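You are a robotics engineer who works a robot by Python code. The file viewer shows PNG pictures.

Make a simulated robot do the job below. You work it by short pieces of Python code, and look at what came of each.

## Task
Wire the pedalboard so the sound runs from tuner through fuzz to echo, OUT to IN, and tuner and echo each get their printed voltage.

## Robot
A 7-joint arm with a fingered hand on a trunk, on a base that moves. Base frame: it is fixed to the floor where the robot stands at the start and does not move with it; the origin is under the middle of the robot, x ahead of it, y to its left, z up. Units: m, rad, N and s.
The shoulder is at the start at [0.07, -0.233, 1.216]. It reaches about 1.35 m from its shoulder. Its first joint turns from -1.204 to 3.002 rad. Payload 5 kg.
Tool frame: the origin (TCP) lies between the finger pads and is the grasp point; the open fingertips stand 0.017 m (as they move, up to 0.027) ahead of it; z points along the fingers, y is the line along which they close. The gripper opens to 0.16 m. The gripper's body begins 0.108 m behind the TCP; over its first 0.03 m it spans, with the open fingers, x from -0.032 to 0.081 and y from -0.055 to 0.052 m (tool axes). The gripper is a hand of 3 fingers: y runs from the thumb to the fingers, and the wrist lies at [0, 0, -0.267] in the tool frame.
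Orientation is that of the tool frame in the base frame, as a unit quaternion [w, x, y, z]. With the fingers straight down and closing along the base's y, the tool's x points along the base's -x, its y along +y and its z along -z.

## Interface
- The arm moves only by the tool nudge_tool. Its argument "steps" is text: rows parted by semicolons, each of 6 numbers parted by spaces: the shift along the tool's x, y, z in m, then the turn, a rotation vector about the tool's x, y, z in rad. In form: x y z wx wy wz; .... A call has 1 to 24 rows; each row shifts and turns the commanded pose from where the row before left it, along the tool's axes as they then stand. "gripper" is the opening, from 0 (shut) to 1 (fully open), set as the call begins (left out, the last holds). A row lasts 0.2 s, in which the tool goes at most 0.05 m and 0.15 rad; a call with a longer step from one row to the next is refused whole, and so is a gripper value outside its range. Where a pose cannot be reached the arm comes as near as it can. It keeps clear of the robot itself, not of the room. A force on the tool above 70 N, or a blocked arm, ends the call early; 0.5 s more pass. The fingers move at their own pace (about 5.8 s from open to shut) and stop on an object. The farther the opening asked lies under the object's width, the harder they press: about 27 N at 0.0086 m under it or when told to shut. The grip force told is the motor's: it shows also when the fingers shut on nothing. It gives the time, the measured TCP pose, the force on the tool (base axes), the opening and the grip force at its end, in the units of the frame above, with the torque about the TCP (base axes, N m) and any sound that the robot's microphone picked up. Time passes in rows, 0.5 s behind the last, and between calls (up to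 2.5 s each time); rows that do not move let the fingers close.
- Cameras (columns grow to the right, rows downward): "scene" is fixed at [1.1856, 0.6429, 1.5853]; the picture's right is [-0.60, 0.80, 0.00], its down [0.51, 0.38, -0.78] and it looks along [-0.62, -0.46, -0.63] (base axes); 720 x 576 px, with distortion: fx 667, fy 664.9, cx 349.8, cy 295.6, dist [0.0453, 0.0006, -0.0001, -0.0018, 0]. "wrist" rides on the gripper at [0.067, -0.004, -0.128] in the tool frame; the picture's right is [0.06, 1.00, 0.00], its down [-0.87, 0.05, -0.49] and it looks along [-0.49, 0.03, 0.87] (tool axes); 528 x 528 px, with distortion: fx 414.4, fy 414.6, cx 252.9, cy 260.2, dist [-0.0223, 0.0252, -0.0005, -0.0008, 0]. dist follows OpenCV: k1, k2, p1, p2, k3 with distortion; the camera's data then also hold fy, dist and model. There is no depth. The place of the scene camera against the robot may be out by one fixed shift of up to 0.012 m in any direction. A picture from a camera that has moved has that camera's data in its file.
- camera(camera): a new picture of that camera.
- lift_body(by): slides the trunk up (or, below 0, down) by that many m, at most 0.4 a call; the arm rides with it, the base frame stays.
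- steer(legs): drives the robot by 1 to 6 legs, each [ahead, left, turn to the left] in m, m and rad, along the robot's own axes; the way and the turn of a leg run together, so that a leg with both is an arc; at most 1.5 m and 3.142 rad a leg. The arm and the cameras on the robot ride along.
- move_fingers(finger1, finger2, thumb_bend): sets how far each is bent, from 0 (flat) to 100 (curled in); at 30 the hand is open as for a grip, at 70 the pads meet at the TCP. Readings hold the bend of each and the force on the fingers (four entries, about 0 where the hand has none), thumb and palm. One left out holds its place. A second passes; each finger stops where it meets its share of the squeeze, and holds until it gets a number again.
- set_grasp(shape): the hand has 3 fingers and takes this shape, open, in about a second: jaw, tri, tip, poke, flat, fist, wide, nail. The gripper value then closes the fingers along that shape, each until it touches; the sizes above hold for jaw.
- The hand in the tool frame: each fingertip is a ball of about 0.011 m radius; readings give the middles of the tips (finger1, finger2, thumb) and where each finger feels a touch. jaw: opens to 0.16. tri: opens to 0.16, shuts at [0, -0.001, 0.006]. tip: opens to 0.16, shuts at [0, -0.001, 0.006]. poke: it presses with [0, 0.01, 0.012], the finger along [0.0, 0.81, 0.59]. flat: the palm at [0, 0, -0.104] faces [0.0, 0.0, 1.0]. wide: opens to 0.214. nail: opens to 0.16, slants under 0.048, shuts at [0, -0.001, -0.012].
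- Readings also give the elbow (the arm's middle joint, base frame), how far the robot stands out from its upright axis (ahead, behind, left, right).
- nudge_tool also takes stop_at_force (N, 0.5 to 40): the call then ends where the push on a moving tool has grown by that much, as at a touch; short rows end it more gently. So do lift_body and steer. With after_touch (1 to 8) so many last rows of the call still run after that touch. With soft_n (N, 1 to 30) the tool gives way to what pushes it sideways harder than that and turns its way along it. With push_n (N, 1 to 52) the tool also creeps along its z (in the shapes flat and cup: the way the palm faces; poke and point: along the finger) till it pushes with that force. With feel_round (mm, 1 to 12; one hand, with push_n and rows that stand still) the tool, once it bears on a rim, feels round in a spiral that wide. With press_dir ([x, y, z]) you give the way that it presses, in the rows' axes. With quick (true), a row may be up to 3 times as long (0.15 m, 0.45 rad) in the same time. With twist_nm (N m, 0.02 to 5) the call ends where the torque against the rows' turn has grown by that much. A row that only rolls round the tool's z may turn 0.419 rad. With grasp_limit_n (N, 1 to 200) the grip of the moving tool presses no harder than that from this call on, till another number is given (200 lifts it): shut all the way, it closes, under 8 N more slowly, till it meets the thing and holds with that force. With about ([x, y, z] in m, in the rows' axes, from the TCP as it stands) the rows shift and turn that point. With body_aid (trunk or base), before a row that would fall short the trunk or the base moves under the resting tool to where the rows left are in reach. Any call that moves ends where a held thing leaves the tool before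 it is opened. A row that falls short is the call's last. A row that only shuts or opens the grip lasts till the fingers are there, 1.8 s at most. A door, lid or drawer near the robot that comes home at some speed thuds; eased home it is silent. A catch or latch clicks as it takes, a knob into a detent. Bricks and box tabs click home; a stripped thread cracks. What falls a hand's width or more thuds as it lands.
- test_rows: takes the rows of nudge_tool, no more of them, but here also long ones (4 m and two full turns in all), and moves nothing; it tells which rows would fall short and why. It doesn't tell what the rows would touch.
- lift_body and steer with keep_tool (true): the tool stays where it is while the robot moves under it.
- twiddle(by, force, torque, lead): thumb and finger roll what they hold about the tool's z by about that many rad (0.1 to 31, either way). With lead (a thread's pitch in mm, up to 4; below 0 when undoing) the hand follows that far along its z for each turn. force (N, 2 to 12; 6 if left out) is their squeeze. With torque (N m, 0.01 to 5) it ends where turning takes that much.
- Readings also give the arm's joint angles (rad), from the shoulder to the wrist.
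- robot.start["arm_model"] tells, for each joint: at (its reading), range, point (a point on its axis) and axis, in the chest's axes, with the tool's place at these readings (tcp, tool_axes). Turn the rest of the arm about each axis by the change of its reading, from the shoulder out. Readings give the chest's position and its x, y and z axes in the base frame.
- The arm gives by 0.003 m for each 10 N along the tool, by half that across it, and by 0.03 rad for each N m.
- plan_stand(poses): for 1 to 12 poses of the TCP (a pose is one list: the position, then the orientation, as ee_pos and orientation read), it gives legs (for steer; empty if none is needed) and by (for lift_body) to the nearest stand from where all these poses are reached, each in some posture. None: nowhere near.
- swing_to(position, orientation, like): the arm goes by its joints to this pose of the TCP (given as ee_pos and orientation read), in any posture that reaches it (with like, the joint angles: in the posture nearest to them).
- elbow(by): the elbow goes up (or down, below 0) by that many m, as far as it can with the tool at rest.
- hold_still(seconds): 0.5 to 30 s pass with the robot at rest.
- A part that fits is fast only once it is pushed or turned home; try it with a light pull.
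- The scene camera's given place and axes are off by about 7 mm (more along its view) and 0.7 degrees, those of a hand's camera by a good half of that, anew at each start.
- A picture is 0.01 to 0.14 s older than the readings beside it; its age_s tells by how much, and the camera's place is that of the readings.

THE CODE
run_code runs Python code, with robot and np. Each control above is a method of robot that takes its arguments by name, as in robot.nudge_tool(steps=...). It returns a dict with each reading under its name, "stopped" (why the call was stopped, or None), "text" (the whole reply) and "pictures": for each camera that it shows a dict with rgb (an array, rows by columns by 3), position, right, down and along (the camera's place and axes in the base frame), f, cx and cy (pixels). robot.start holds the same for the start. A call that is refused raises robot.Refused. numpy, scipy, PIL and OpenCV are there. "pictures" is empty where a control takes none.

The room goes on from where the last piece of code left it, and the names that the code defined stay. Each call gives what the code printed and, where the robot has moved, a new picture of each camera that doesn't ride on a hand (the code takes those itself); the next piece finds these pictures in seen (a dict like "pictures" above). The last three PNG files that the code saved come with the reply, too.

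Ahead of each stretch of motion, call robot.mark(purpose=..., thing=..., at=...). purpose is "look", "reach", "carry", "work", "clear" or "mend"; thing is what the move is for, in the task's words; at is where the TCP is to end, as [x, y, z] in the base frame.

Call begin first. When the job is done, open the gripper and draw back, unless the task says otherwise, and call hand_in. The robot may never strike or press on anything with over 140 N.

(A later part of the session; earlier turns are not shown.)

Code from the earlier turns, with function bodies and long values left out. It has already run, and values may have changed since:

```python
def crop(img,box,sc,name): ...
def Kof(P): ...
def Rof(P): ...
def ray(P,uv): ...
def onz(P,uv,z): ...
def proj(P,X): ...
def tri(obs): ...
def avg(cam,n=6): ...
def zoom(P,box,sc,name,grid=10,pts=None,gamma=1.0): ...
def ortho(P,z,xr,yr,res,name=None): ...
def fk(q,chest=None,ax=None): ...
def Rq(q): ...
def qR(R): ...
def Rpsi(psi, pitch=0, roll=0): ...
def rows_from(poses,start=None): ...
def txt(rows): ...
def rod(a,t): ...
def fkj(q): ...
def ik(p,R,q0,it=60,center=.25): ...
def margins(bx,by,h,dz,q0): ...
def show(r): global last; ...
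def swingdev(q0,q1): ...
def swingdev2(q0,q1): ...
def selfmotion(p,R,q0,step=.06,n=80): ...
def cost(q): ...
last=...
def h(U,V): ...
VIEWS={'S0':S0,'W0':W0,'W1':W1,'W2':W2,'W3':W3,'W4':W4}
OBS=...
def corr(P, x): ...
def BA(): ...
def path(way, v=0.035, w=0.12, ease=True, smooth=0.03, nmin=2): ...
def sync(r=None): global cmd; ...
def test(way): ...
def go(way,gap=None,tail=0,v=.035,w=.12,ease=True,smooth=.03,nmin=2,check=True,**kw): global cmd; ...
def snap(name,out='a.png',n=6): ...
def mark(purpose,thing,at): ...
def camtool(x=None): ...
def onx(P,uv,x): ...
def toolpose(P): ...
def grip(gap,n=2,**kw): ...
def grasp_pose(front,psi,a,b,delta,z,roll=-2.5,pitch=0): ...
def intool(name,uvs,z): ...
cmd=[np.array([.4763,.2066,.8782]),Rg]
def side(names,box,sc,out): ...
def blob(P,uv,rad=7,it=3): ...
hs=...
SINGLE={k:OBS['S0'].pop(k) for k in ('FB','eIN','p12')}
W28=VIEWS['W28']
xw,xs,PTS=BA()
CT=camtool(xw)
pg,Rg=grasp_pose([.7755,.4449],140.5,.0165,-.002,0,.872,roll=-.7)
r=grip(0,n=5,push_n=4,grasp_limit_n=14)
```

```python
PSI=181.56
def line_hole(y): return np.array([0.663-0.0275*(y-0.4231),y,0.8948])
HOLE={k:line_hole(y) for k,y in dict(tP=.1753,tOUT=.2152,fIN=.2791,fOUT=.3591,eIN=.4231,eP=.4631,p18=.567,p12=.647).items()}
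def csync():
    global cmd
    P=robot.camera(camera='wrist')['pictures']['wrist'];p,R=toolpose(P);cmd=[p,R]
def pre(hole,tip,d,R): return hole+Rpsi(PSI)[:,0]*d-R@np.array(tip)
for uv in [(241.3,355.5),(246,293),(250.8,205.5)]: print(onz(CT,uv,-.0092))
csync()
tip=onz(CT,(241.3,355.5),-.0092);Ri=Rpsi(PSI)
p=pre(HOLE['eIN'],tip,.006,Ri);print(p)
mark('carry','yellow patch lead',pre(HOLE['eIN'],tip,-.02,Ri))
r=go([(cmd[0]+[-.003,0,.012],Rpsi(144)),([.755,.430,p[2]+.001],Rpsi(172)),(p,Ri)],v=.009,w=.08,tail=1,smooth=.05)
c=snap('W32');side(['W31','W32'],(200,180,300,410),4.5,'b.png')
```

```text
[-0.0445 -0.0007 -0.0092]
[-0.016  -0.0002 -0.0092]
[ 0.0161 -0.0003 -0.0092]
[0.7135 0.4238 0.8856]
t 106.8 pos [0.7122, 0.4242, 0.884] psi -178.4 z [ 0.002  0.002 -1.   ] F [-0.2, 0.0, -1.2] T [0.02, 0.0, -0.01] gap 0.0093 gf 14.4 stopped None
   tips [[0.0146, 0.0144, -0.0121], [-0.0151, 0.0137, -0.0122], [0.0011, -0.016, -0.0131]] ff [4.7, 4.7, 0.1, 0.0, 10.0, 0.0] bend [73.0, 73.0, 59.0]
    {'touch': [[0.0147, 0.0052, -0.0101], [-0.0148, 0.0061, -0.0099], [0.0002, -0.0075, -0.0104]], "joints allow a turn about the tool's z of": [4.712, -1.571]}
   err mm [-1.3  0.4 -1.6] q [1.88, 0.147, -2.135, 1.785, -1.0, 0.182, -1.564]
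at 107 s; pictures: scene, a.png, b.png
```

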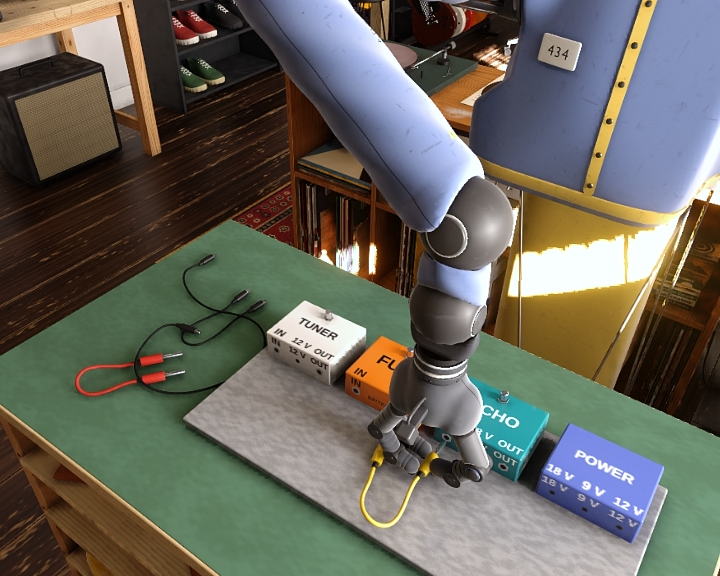

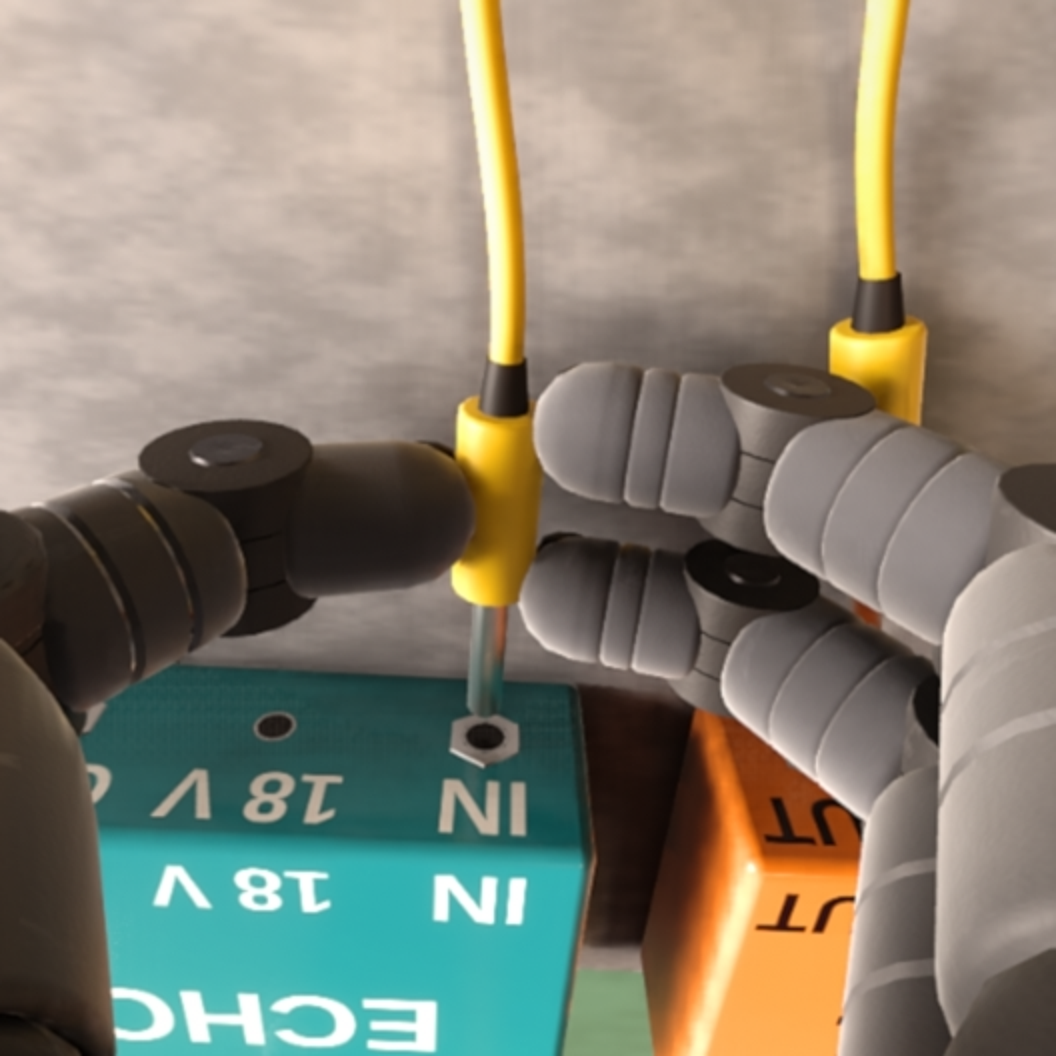

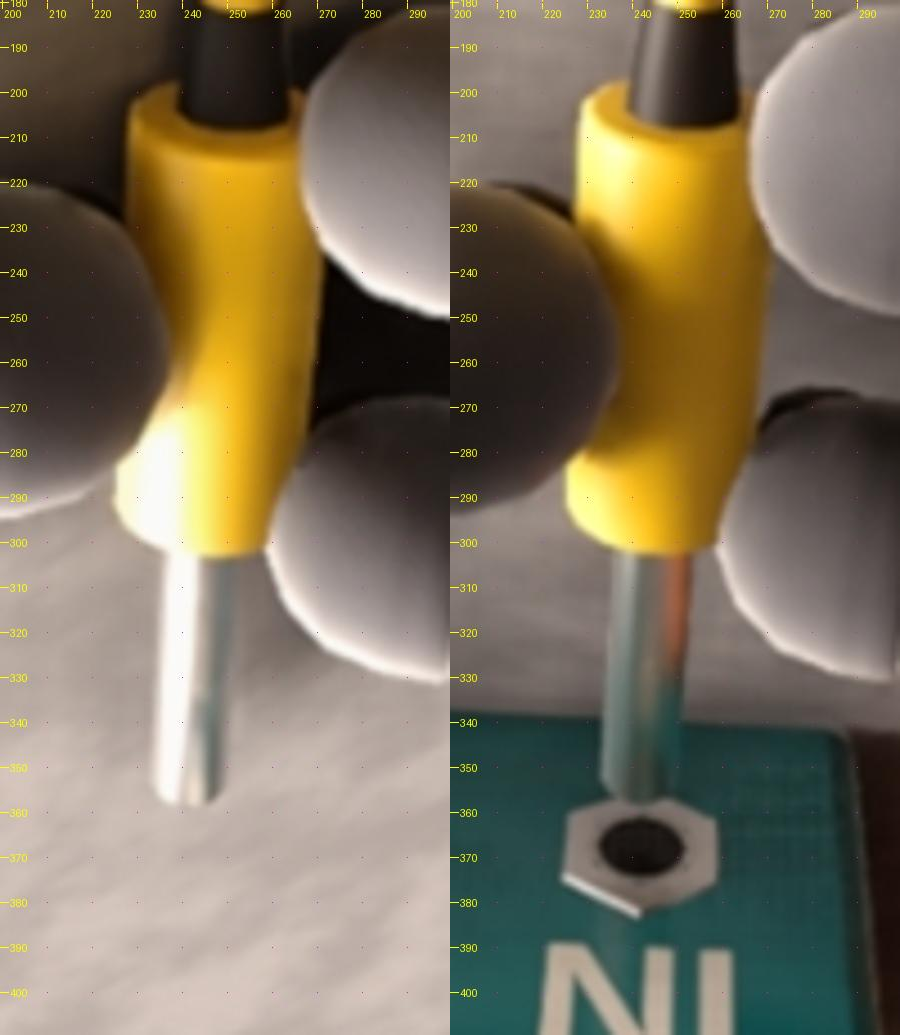

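```python
W32=VIEWS['W32']
OBS['W32']=dict(eIN=blob(W32,(242.2,367.7),11),eP=blob(W32,h(274,725),11));print(OBS['W32'])
OBS['W31']=dict(eP=blob(VIEWS['W31'],h(735,1001),10))
xw,xs,PTS=BA();CT=camtool(xw);print(CT['position'],PTS['eIN'],PTS['eP'])
def onplane(P,uv,p0,n):
    o,d=ray(P,uv);return o+d*((np.array(p0)-o)@n)/(d@n)
NF=Rpsi(PSI)[:,0];YF=Rpsi(PSI)[:,1]
def align(name,key,hole_uv,tip_t):
    P=VIEWS[name];c=corr(P,xw);tp,tR=toolpose(P)
    H=onplane(c,hole_uv,HOLE[key],NF);T=tp+tR@tip_t;d=H-T
    print('hole',H,'tip',T,'dist %.1f lateral(tool y) %.2f up %.2f'%(-d@NF*1e3,d@YF*1e3,d[2]*1e3),'tcp-cmd',((tp-P['cmd'][0])*1e3).round(1))
    return -d@NF,d@YF,d[2]
tip=onz(CT,(241.3,354.5),-.0091);print(tip)
align('W32','eIN',(242.2,367.7),tip)
c=corr(W32,xw);print(onplane(c,OBS['W32']['eP'],HOLE['eP'],NF))
print('board edge at face',onplane(c,(210,338),HOLE['eP'],NF),'top',onplane(c,h(400,840),HOLE['eP'],NF))
intool('W32',[h(875,420),h(878,327)],.883);
```

```text
{'eIN': (np.float64(242.05), np.float64(367.77)), 'eP': (np.float64(137.0), np.float64(362.64))}
rms 1.2677281540788172 
wrist [ 0.0025  0.002   0.0018 -0.0048 -0.0117  0.0015] [0.0009 0.0012 0.0018 0.0017 0.0024 0.0018] 
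scene [ 0.0014  0.0027 -0.0119 -0.002   0.0094 -0.0002] [0.0036 0.0041 0.0029 0.0039 0.0034 0.0029]
[ 0.0644 -0.0012 -0.1263] [0.6627 0.4232 0.8938] [0.6615 0.4633 0.8936]
[-0.0435 -0.0006 -0.0091]
hole [0.663  0.4233 0.8938] tip [0.6688 0.4241 0.893 ] dist 5.8 lateral(tool y) 0.62 up 0.87 tcp-cmd [-1.2  0.8 -1.7]
[0.6619 0.4632 0.8939]
board edge at face [0.6626 0.4372 0.8777] top [0.6626 0.4364 0.9185]
[0.7286 0.3636 0.883 ] [14.6 61.4  0.8]
[0.7439 0.3679 0.883 ] [30.  57.6  0.8]
heading 195.4 len [15.9]
at 107 s; pictures: none, as the robot has not moved
```

```python
def step(fwd=0,lat=0,up=0,R=None,**kw):
    kw.setdefault('v',.002);kw.setdefault('ease',False);kw.setdefault('check',False)
    return go([(cmd[0]-NF*fwd+YF*lat+[0,0,up],cmd[1] if R is None else R)],**kw)
mark('work','yellow patch lead',pre(HOLE['eIN'],tip,-.018,Ri))
r=step(.004,.0005,.0010)
c=snap('W33',None);zoom(VIEWS['W33'],(210,320,280,390),12,'a.png',grid=5,gamma=.7)
print(toolpose(VIEWS['W33'])[0])
```

```text
t 107.9 pos [0.7091, 0.4222, 0.8854] psi -178.4 z [-0.     0.002 -1.   ] F [-0.2, 0.4, -0.9] T [0.02, 0.01, 0.01] gap 0.0093 gf 13.9 stopped None
   tips [[0.0146, 0.0144, -0.0121], [-0.0151, 0.0137, -0.0122], [0.0011, -0.016, -0.0131]] ff [4.6, 4.8, 0.0, 0.0, 10.0, 0.0] bend [73.0, 73.0, 59.0]
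    {'touch': [[0.0152, 0.006, -0.0103], [-0.0147, 0.0058, -0.0093], [0.0001, -0.0073, -0.0109]], "joints allow a turn about the tool's z of": [4.712, -1.571]}
   err mm [-0.4 -1.  -1.2] q [1.881, 0.148, -2.133, 1.794, -1.0, 0.178, -1.559]
[0.7093 0.4239 0.8847]
at 108 s; pictures: scene, a.png
```

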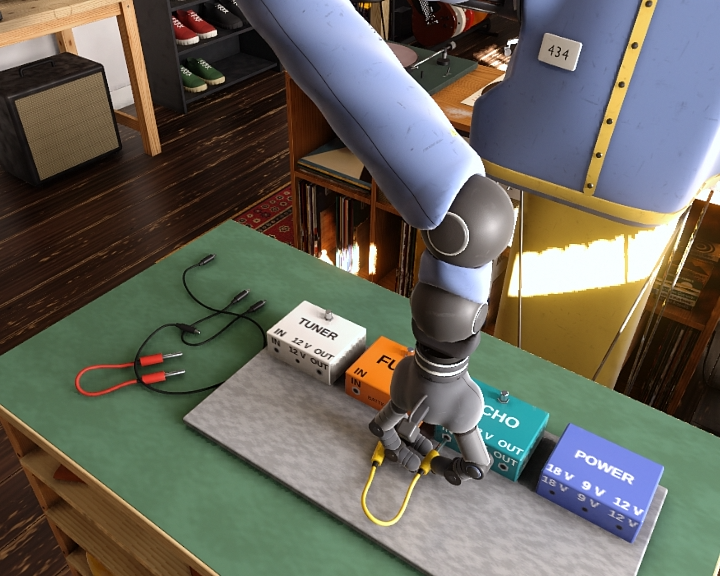

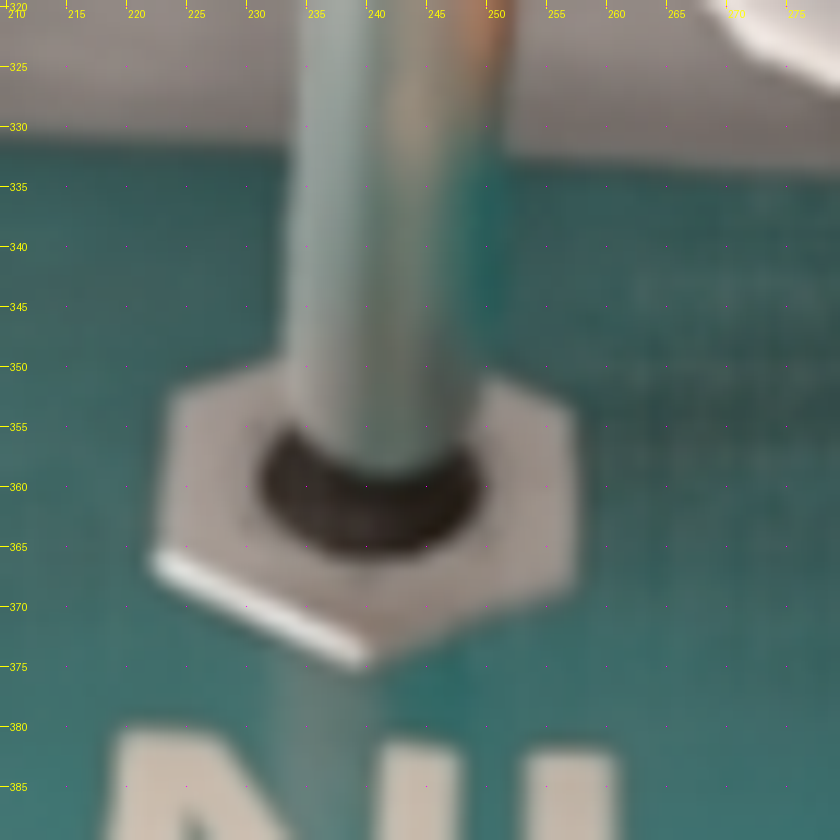

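```python
r=step(.0165,-.0001,0,stop_at_force=4,v=.002)
c=snap('W34');zoom(VIEWS['W34'],(200,180,310,390),5,'b.png',grid=10,gamma=.7)
print(toolpose(VIEWS['W34'])[0])
```

```text
t 110.3 pos [0.6965, 0.4236, 0.8856] psi -178.4 z [-0.     0.002 -1.   ] F [0.4, 1.0, 0.5] T [0.0, 0.03, 0.01] gap 0.0092 gf 14.6 stopped stopped in row 9: the force on the tool changed by as much as was asked; the commanded pose now lies on the row's line, as far along as the tool got
   tips [[0.0146, 0.0144, -0.0121], [-0.0151, 0.0137, -0.0122], [0.0011, -0.016, -0.0131]] ff [4.6, 4.8, 0.0, 0.0, 10.4, 0.0] bend [73.0, 73.0, 59.0]
    {'touch': [[0.0152, 0.006, -0.0098], [-0.0142, 0.0066, -0.0101], [0.0004, -0.0068, -0.0109]], "joints allow a turn about the tool's z of": [4.712, -1.571], 'stopped in row 9': "the force on the tool changed by as much as was asked; the commanded pose now lies on the row's line, as far along as the tool got"}
[0.6948 0.4236 0.8849]
at 110 s; pictures: scene, a.png, b.png
```

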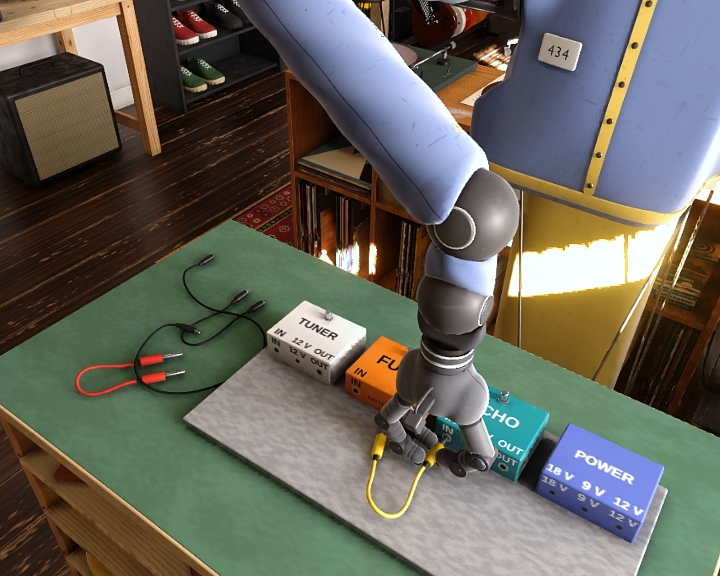

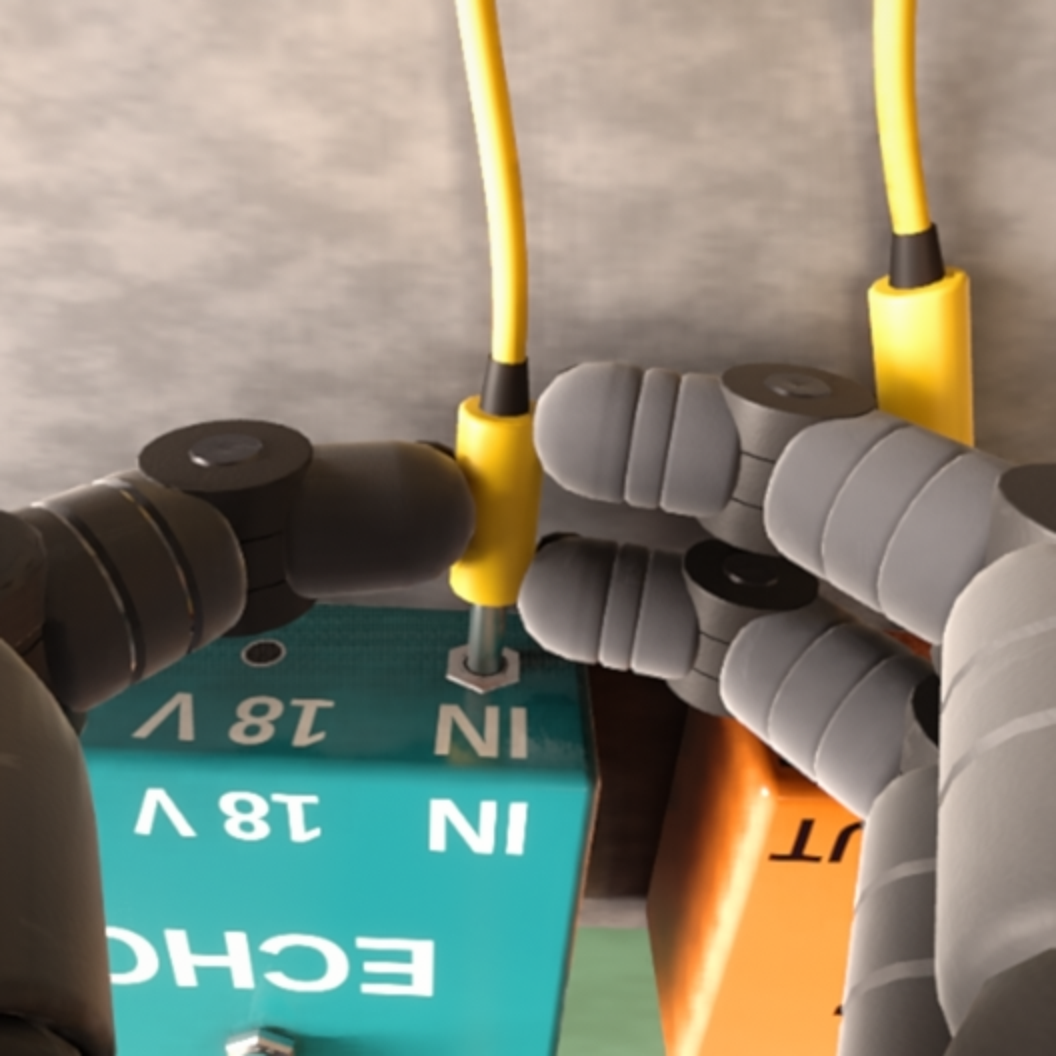

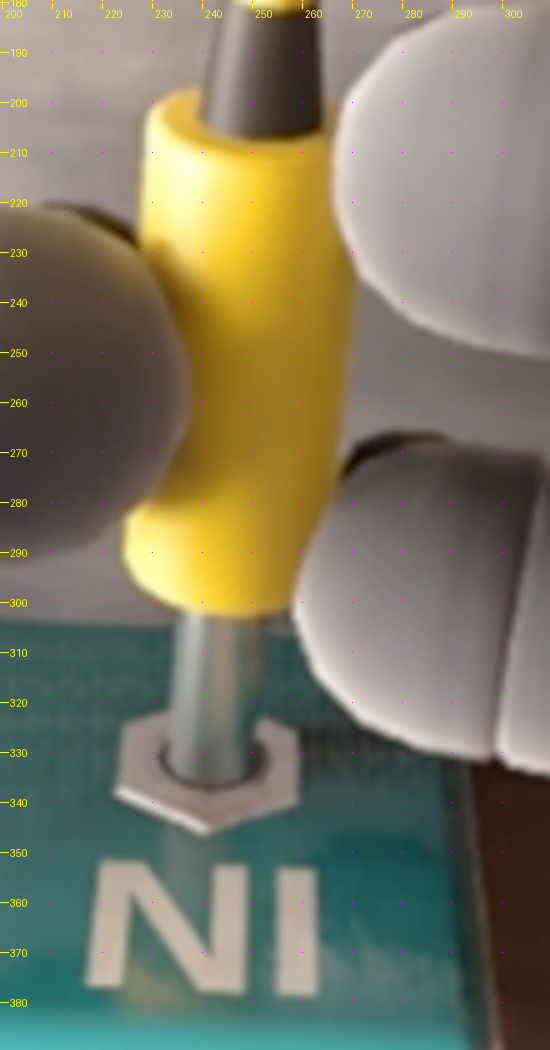

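```python
csync();print(cmd[0])
front=cmd[0]+cmd[1]@np.array([-.0153,-.0002,-.0091]);print('front',front,(front-HOLE['eIN'])@NF)
r=grip(.017,n=1)
pg,Rg=grasp_pose(front,PSI,.0255,-.0005,7.5,front[2]-.012,roll=0)
r=go([(pg+[0,0,.001],Rg)],v=.005,w=.06,ease=False)
c=snap('W35');zoom(VIEWS['W35'],(190,180,310,390),5,'b.png',grid=10,gamma=.7)
print(toolpose(VIEWS['W35'])[0])
```

```text
[0.6948 0.4236 0.8849]
front [0.6795 0.4234 0.894 ] 0.016462738818412627
t 111.5 pos [0.6963, 0.4234, 0.8854] psi -178.4 z [-0.     0.002 -1.   ] F [-0.9, -0.3, -0.1] T [-0.03, 0.02, -0.01] gap 0.0165 gf 0.2 stopped None
   tips [[0.016, 0.0193, -0.0115], [-0.0153, 0.0184, -0.0117], [0.0008, -0.0195, -0.0134]] ff [0.1, 0.0, 0.0, 0.0, 0.0, 0.0] bend [71.0, 71.0, 56.0]
    {'mean force': [0.48, 0.46, 0.18], "joints allow a turn about the tool's z of": [4.712, -1.571]}
t 112.6 pos [0.7055, 0.4233, 0.8843] psi -171.1 z [-0.004 -0.    -1.   ] F [1.0, 0.3, 0.4] T [0.01, 0.03, -0.01] gap 0.0172 gf 0.0 stopped None
   tips [[0.016, 0.0193, -0.0115], [-0.015, 0.0186, -0.0117], [0.0, -0.0207, -0.0129]] ff [0.0, 0.0, 0.0, 0.1, 0.1, 0.0] bend [71.0, 71.0, 57.0]
    {"joints allow a turn about the tool's z of": [4.712, -1.396]}
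   err mm [ 0.6 -1.3  1.3] q [1.888, 0.141, -2.145, 1.796, -0.988, 0.185, -1.679]
[0.7075 0.4249 0.8831]
at 113 s; pictures: scene, a.png, b.png
```

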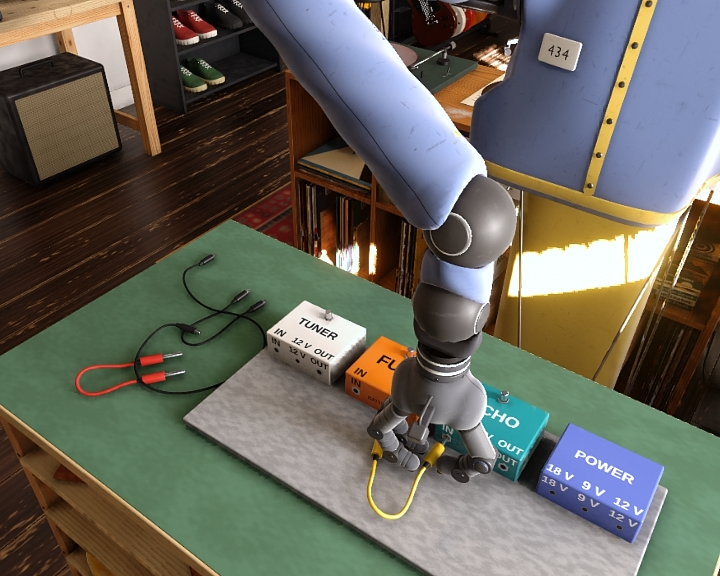

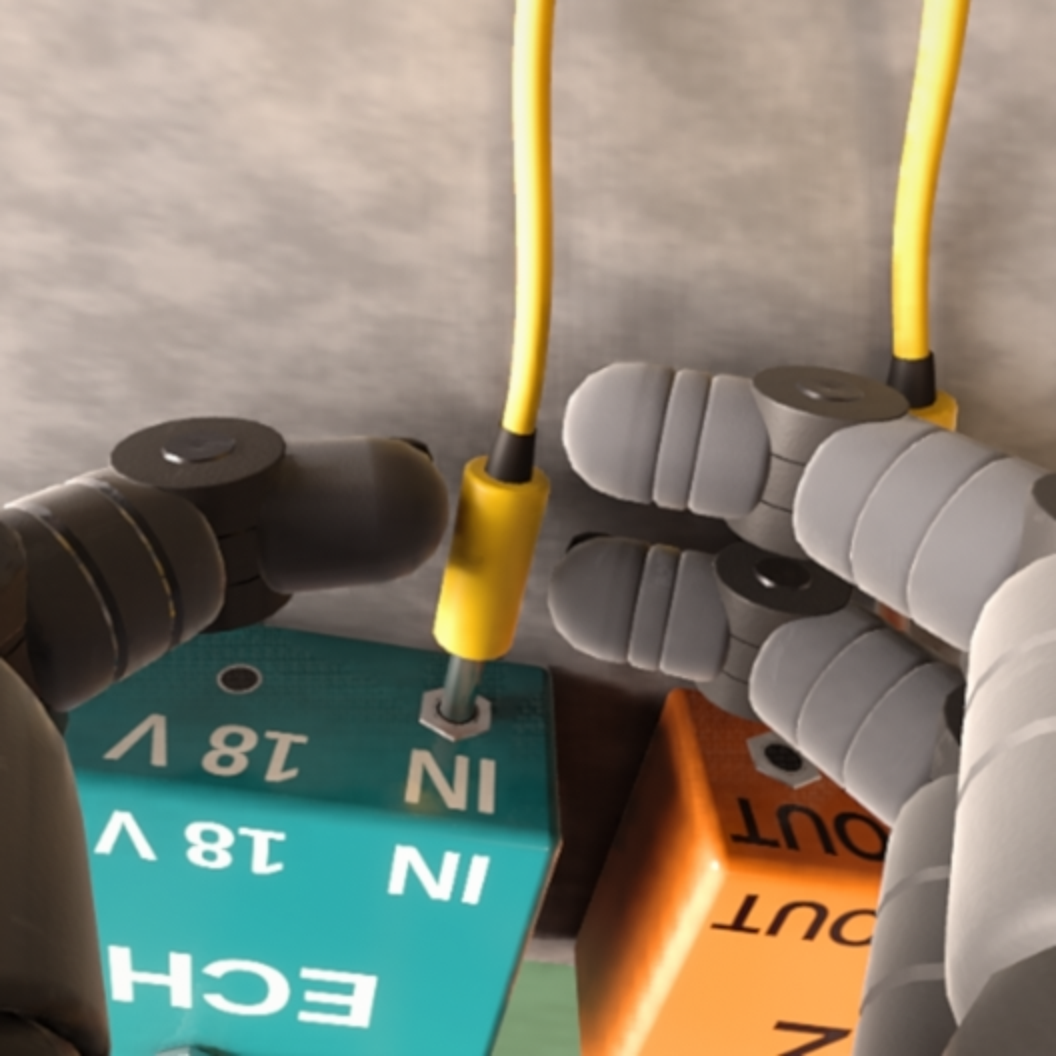

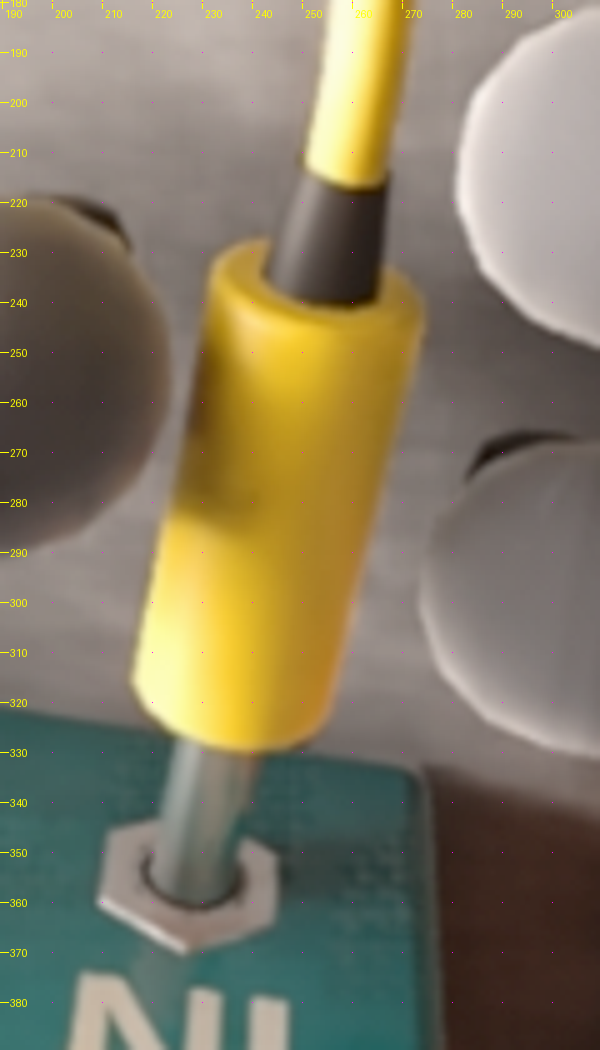

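```python
o=intool('W35',[(228,355),(236,320),(253.3,237.5)],.894)
c=corr(VIEWS['W35'],xw);print(onplane(c,h(785,757),HOLE['fOUT'],NF),onplane(c,(228,355),HOLE['fOUT'],NF))
r=go([(cmd[0]-YF*.0008,cmd[1])],gap=0,tail=2,ease=False,check=False,grasp_limit_n=16)
c=snap('W36');zoom(VIEWS['W36'],(190,180,310,390),5,'b.png',grid=10,gamma=.7)
print(toolpose(VIEWS['W36'])[0])
```

```text
[0.6647 0.424  0.894 ] [-42.4  -5.6 -10.8]
[0.6814 0.4241 0.894 ] [-25.9  -3.3 -10.9]
[0.7143 0.4249 0.894 ] [  6.7   1.  -11. ]
heading 181.1 len [16.7 32.9]
[0.6648 0.359  0.892 ] [0.663  0.4238 0.8921]
t 114.1 pos [0.7053, 0.4237, 0.8841] psi -171.2 z [-0.004 -0.    -1.   ] F [2.8, 1.0, 1.7] T [-0.02, 0.02, -0.07] gap 0.007 gf 16.0 stopped None
   tips [[0.015, 0.013, -0.0122], [-0.0158, 0.0138, -0.012], [-0.0004, -0.0167, -0.0126]] ff [4.9, 5.8, 0.0, 0.1, 13.7, 0.0] bend [73.0, 73.0, 59.0]
    {'mean force': [2.12, 0.9, -0.07], 'touch': [[0.0133, 0.0049, -0.0102], [-0.0139, 0.0053, -0.0125], [-0.0016, -0.0072, -0.0121]], "joints allow a turn about the tool's z of": [4.712, -1.396]}
   err mm [ 0.4 -1.7  1.1] q [1.888, 0.141, -2.145, 1.798, -0.988, 0.185, -1.676]
[0.7073 0.4252 0.8829]
at 114 s; pictures: scene, a.png, b.png
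```

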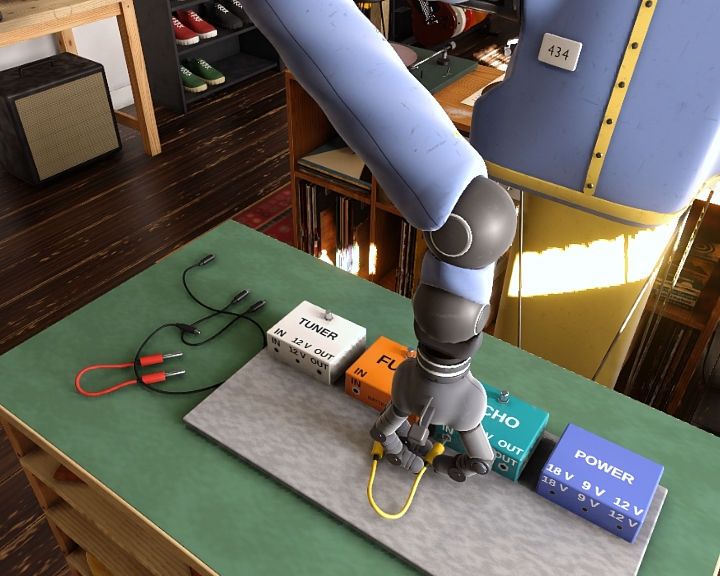

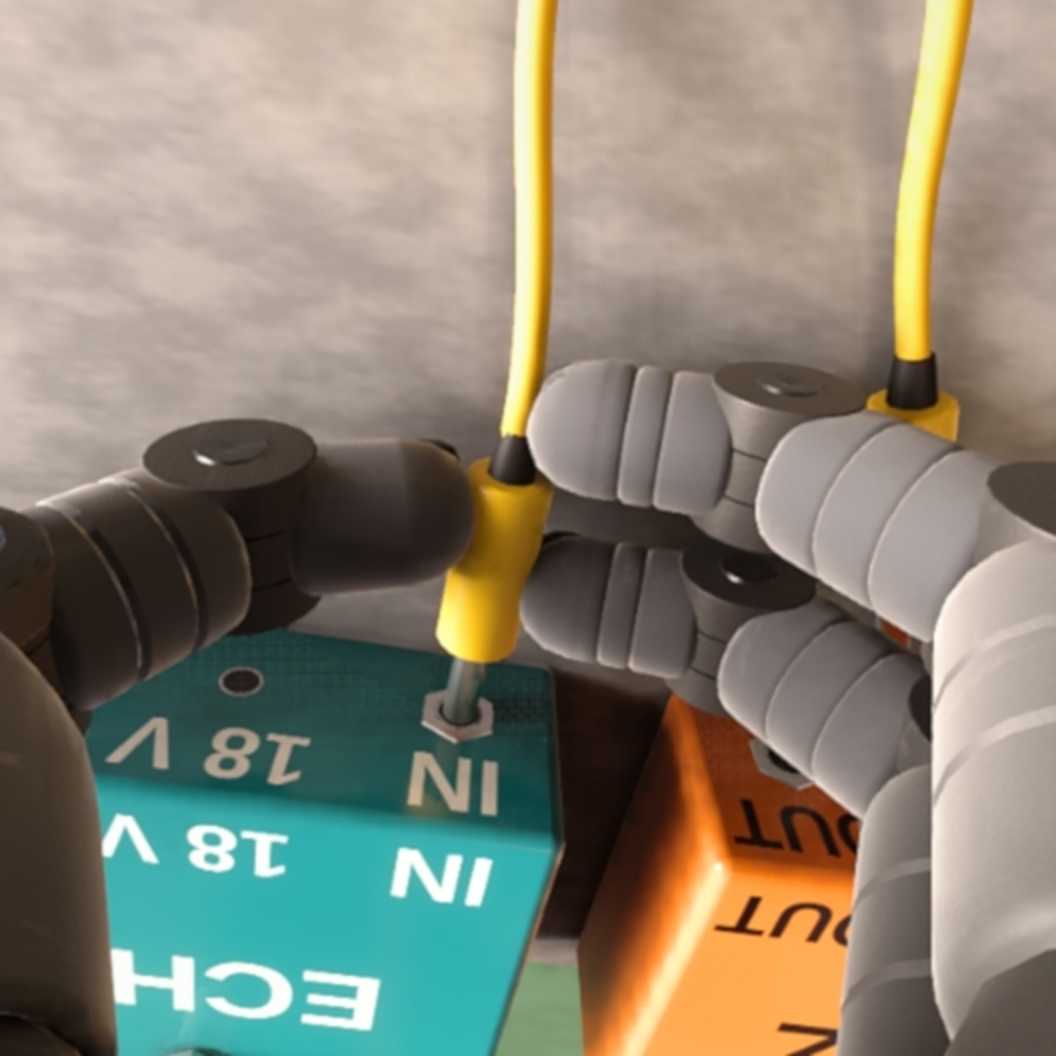

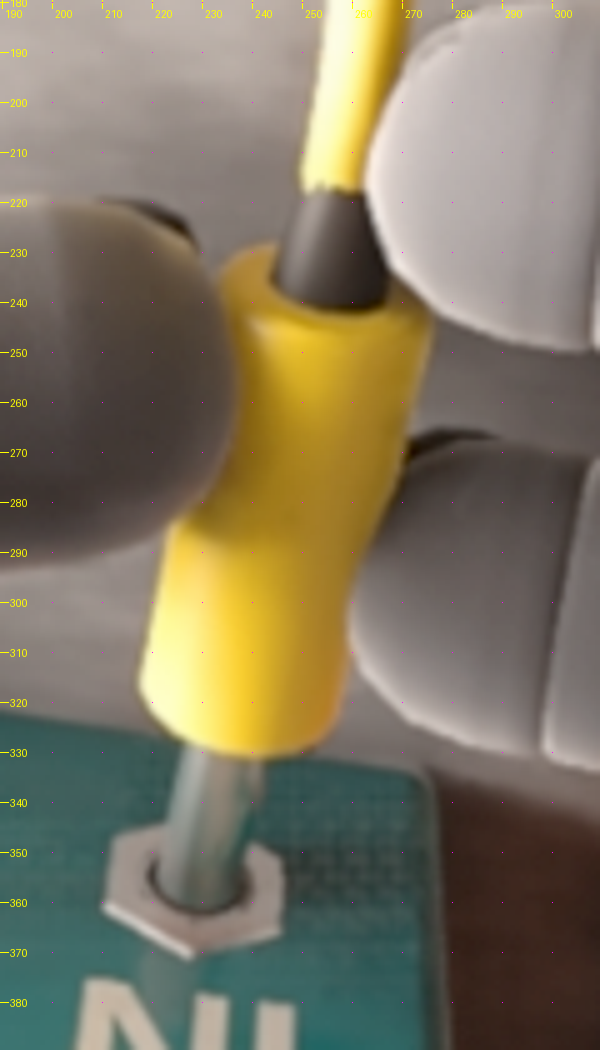

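```python
mark('work','yellow patch lead',cmd[0]-NF*.017)
r=step(.018,0,0,stop_at_force=10,v=.002);print(r['text'])
c=snap('W37');zoom(VIEWS['W37'],(190,180,310,390),5,'b.png',grid=10,gamma=.7)
print(toolpose(VIEWS['W37'])[0])
```

```text
t 116.4 pos [0.6946, 0.4251, 0.883] psi -171.2 z [-0.004 -0.    -1.   ] F [-3.1, 1.5, 0.6] T [0.01, -0.06, -0.05] gap 0.0069 gf 15.9 stopped stopped in row 9: the force on the tool changed by as much as was asked; the commanded pose now lies on the row's line, as far along as the tool got
   tips [[0.015, 0.013, -0.0122], [-0.0158, 0.0138, -0.012], [-0.0004, -0.0167, -0.0126]] ff [4.9, 5.9, 0.1, 0.0, 14.1, 0.1] bend [73.0, 73.0, 59.0]
    {'touch': [[0.0128, 0.0042, -0.0107], [-0.0136, 0.005, -0.0117], [-0.0011, -0.007, -0.0121]], "joints allow a turn about the tool's z of": [4.712, -1.396], 'stopped in row 9': "the force on the tool changed by as much as was asked; the commanded pose now lies on the row's line, as far along as the tool got"}
time_s: 116.4
ee_pos: [0.6946, 0.4251, 0.883]
orientation: [0.0, 0.997, 0.077, -0.002]
wrist_force: [-3.1, 1.5, 0.6]
torque: [0.01, -0.06, -0.05]
finger_gap: 0.0069
gripper_force: 15.9
shape: nail
bend: [73.0, 73.0, 59.0]
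finger forces: [4.9, 5.9, 0.1, 0.0, 14.1, 0.1]
fingertips: [[0.015, 0.013, -0.0122], [-0.0158, 0.0138, -0.012], [-0.0004, -0.0167, -0.0126]]
touch: [[0.0128, 0.0042, -0.0107], [-0.0136, 0.005, -0.0117], [-0.0011, -0.007, -0.0121]]
joint angles: [1.888, 0.145, -2.138, 1.819, -0.991, 0.175, -1.66]
elbow: [0.6043, 0.0563, 1.471]
joints allow a turn about the tool's z of: [4.712, -1.396]
trunk travel left (down, up): [-0.706, 0.234]
robot x, y, heading: [0.0007, 0.3391, -0.008]
stands out: [0.785, 0.28, 0.281, 0.358]
chest position: [0.0172, 0.349, 1.3171]
chest axes: [[0.9999, -0.0033, -0.0128], [0.0032, 1.0, -0.0067], [0.0129, 0.0066, 0.9999]]
stopped in row 9: the force on the tool changed by as much as was asked; the commanded pose now lies on the row's line, as far along as the tool got
[0.6955 0.4244 0.8836]
at 116 s; pictures: scene, a.png, b.png
```

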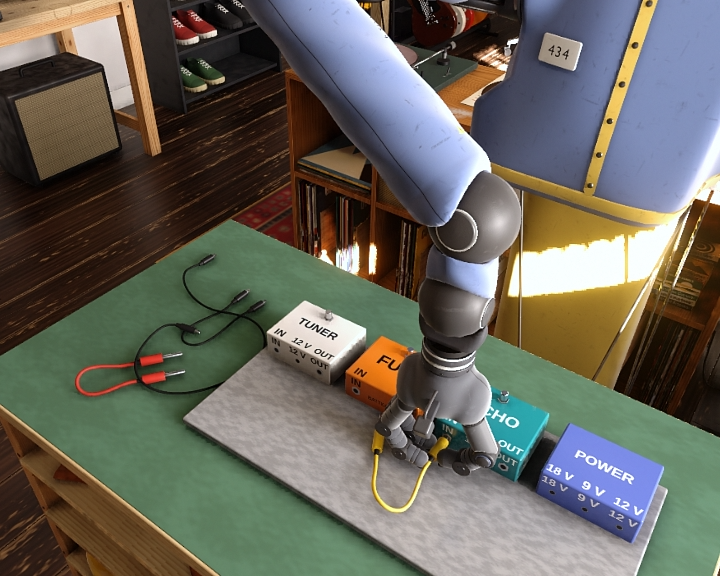

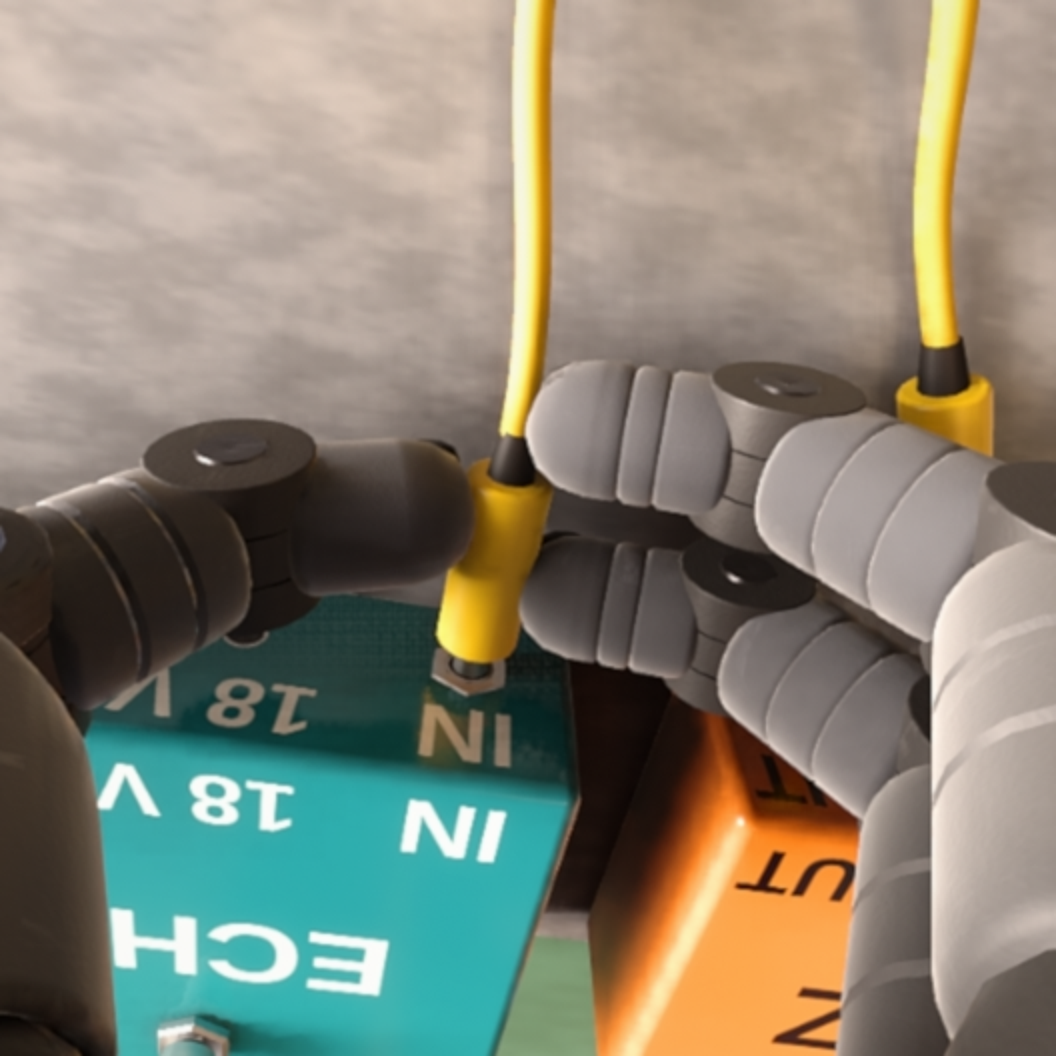

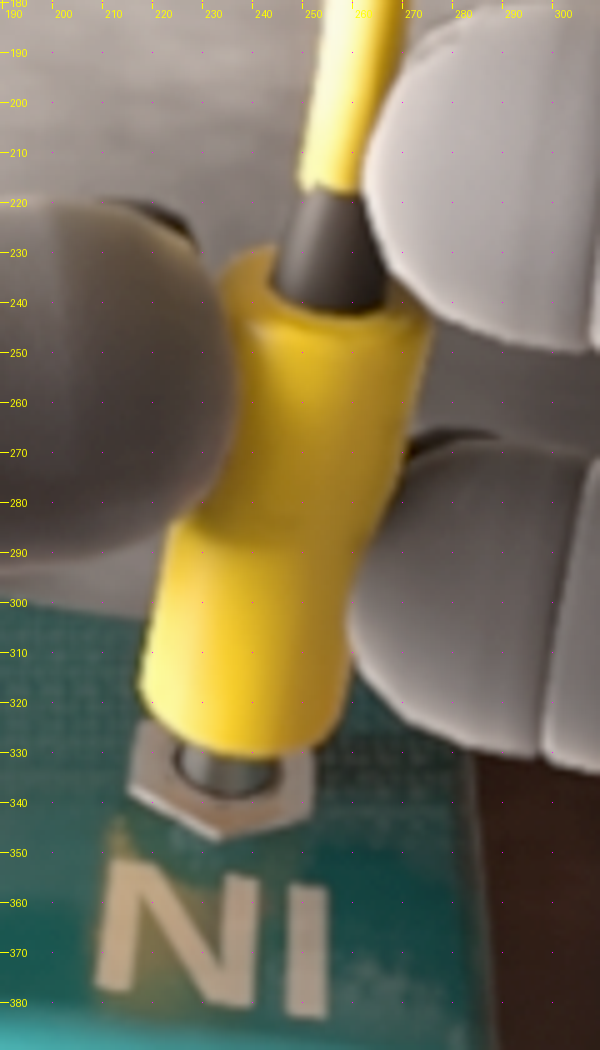

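```python
r=step(.010,0,0,stop_at_force=24,v=.0015,grasp_limit_n=24,tail=1)
c=snap('W38');zoom(VIEWS['W38'],(190,180,310,390),5,'b.png',grid=10,gamma=.7)
print(toolpose(VIEWS['W38'])[0])
```

```text
t 118.2 pos [0.6889, 0.4251, 0.8847] psi -171.4 z [-0.004 -0.    -1.   ] F [9.3, 3.0, 0.7] T [-0.02, 0.07, -0.09] gap 0.0058 gf 24.1 stopped None
   tips [[0.015, 0.013, -0.0122], [-0.0147, 0.0133, -0.0118], [0.0006, -0.0151, -0.0138]] ff [8.5, 9.2, 0.0, 0.1, 22.1, 0.1] bend [73.0, 73.0, 59.0]
    {'touch': [[0.0143, 0.005, -0.0112], [-0.0138, 0.0045, -0.0109], [-0.0009, -0.0074, -0.0119]], "joints allow a turn about the tool's z of": [4.712, -1.571]}
   err mm [4.3 0.3 1.7] q [1.89, 0.148, -2.135, 1.836, -0.993, 0.166, -1.646]
[0.6893 0.4237 0.8846]
at 118 s; pictures: scene, a.png, b.png
```

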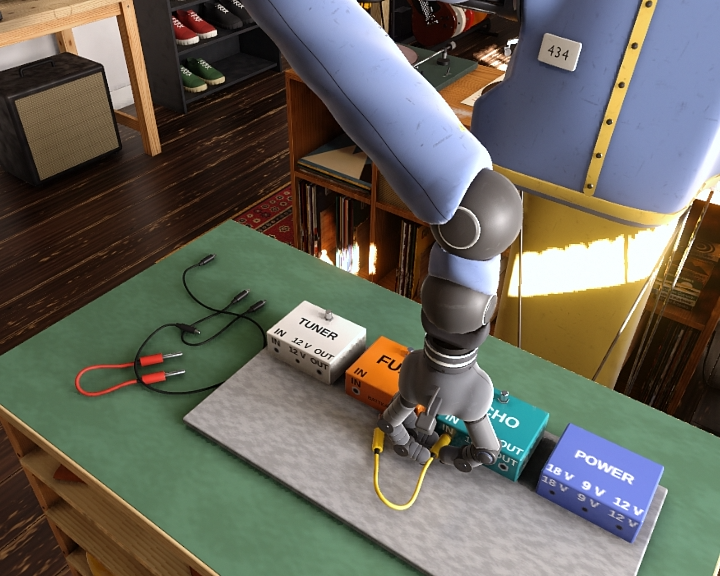

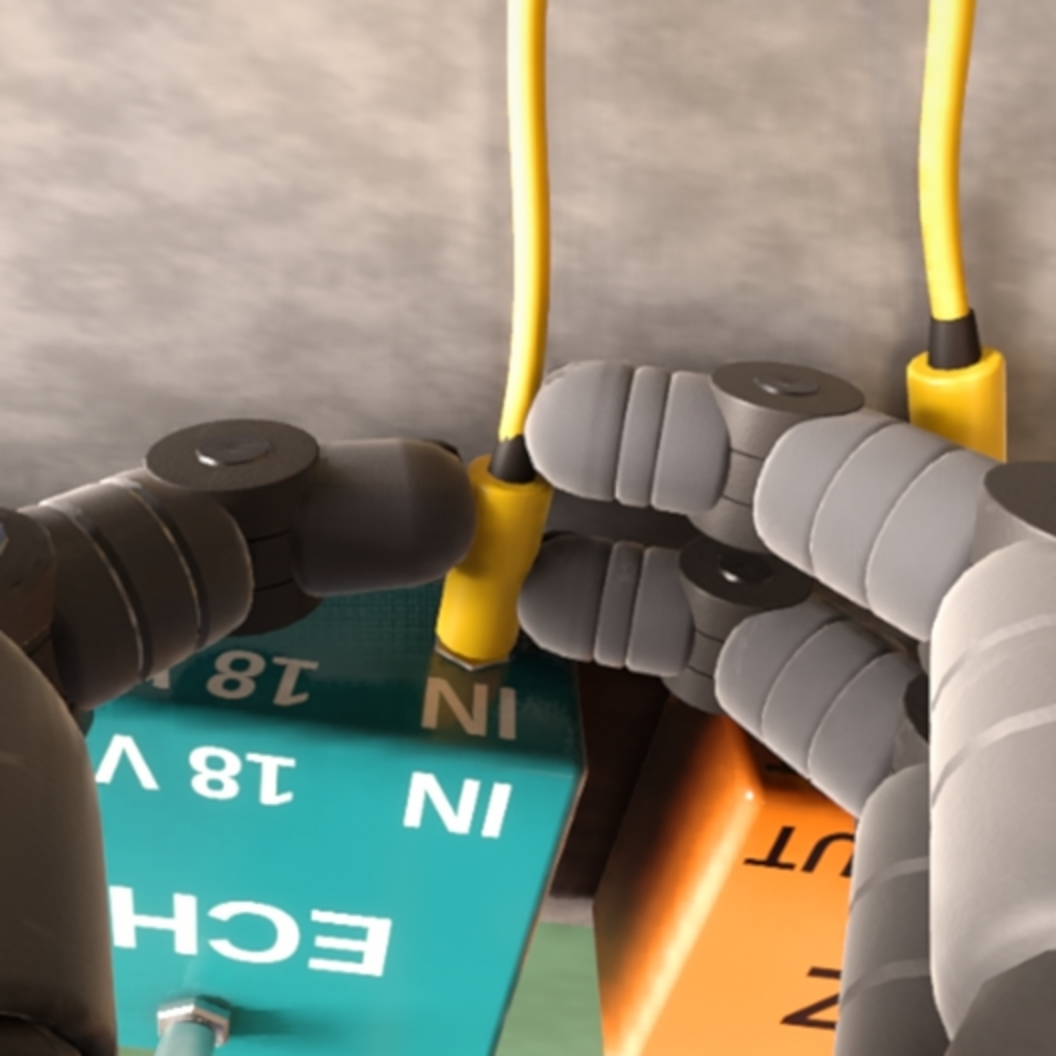

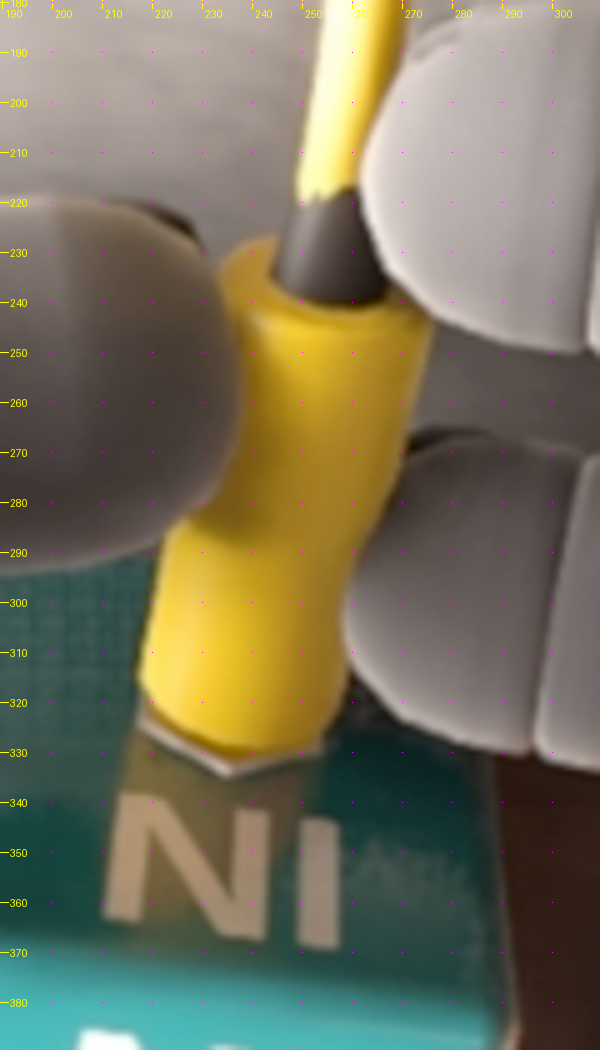

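```python
print([l for l in last['text'].split('\n') if 'sound' in l or 'click' in l or 'heard' in l])
r=step(.002,0,0,v=.001,tail=1)
c=snap('W39',None);print(toolpose(VIEWS['W39'])[0])
r=step(-.0075,0,0,v=.0015,tail=2)
c=snap('W40');print(toolpose(VIEWS['W40'])[0]);side(['W38','W39','W40'],(205,290,275,380),6.5,'b.png')
```

```text
[]
t 119.2 pos [0.6873, 0.4243, 0.8837] psi -171.4 z [-0.004 -0.002 -1.   ] F [9.2, 2.3, -0.1] T [-0.02, 0.09, -0.1] gap 0.0058 gf 24.4 stopped None
   tips [[0.015, 0.013, -0.0122], [-0.0147, 0.0133, -0.0118], [0.0006, -0.0151, -0.0138]] ff [8.4, 9.2, 0.0, 0.1, 22.5, 0.0] bend [73.0, 73.0, 59.0]
    {'touch': [[0.0139, 0.0048, -0.0112], [-0.0138, 0.0054, -0.0109], [-0.0004, -0.0065, -0.012]], "joints allow a turn about the tool's z of": [4.712, -1.571], 'heard': 'snap'}
   err mm [ 4.7 -0.5  0.7] q [1.89, 0.148, -2.133, 1.841, -0.995, 0.164, -1.642]
[0.6886 0.4241 0.8847]
t 120.9 pos [0.6895, 0.4243, 0.8843] psi -171.2 z [-0.004 -0.002 -1.   ] F [-9.2, 2.1, 0.4] T [0.0, -0.1, -0.06] gap 0.0057 gf 23.8 stopped None
   tips [[0.015, 0.013, -0.0122], [-0.0147, 0.0133, -0.0118], [0.0006, -0.0151, -0.0138]] ff [7.5, 10.2, 0.0, 0.1, 21.8, 0.1] bend [74.0, 73.0, 59.0]
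    {'mean force': [-8.49, 0.93, 0.37], 'touch': [[0.0128, 0.0047, -0.0108], [-0.0139, 0.0046, -0.0121], [-0.0012, -0.0074, -0.0114]], "joints allow a turn about the tool's z of": [4.712, -1.396]}
   err mm [-0.6 -0.7  1.3] q [1.887, 0.147, -2.135, 1.833, -0.993, 0.166, -1.651]
[0.6893 0.4229 0.8837]
at 121 s; pictures: scene, a.png, b.png
```

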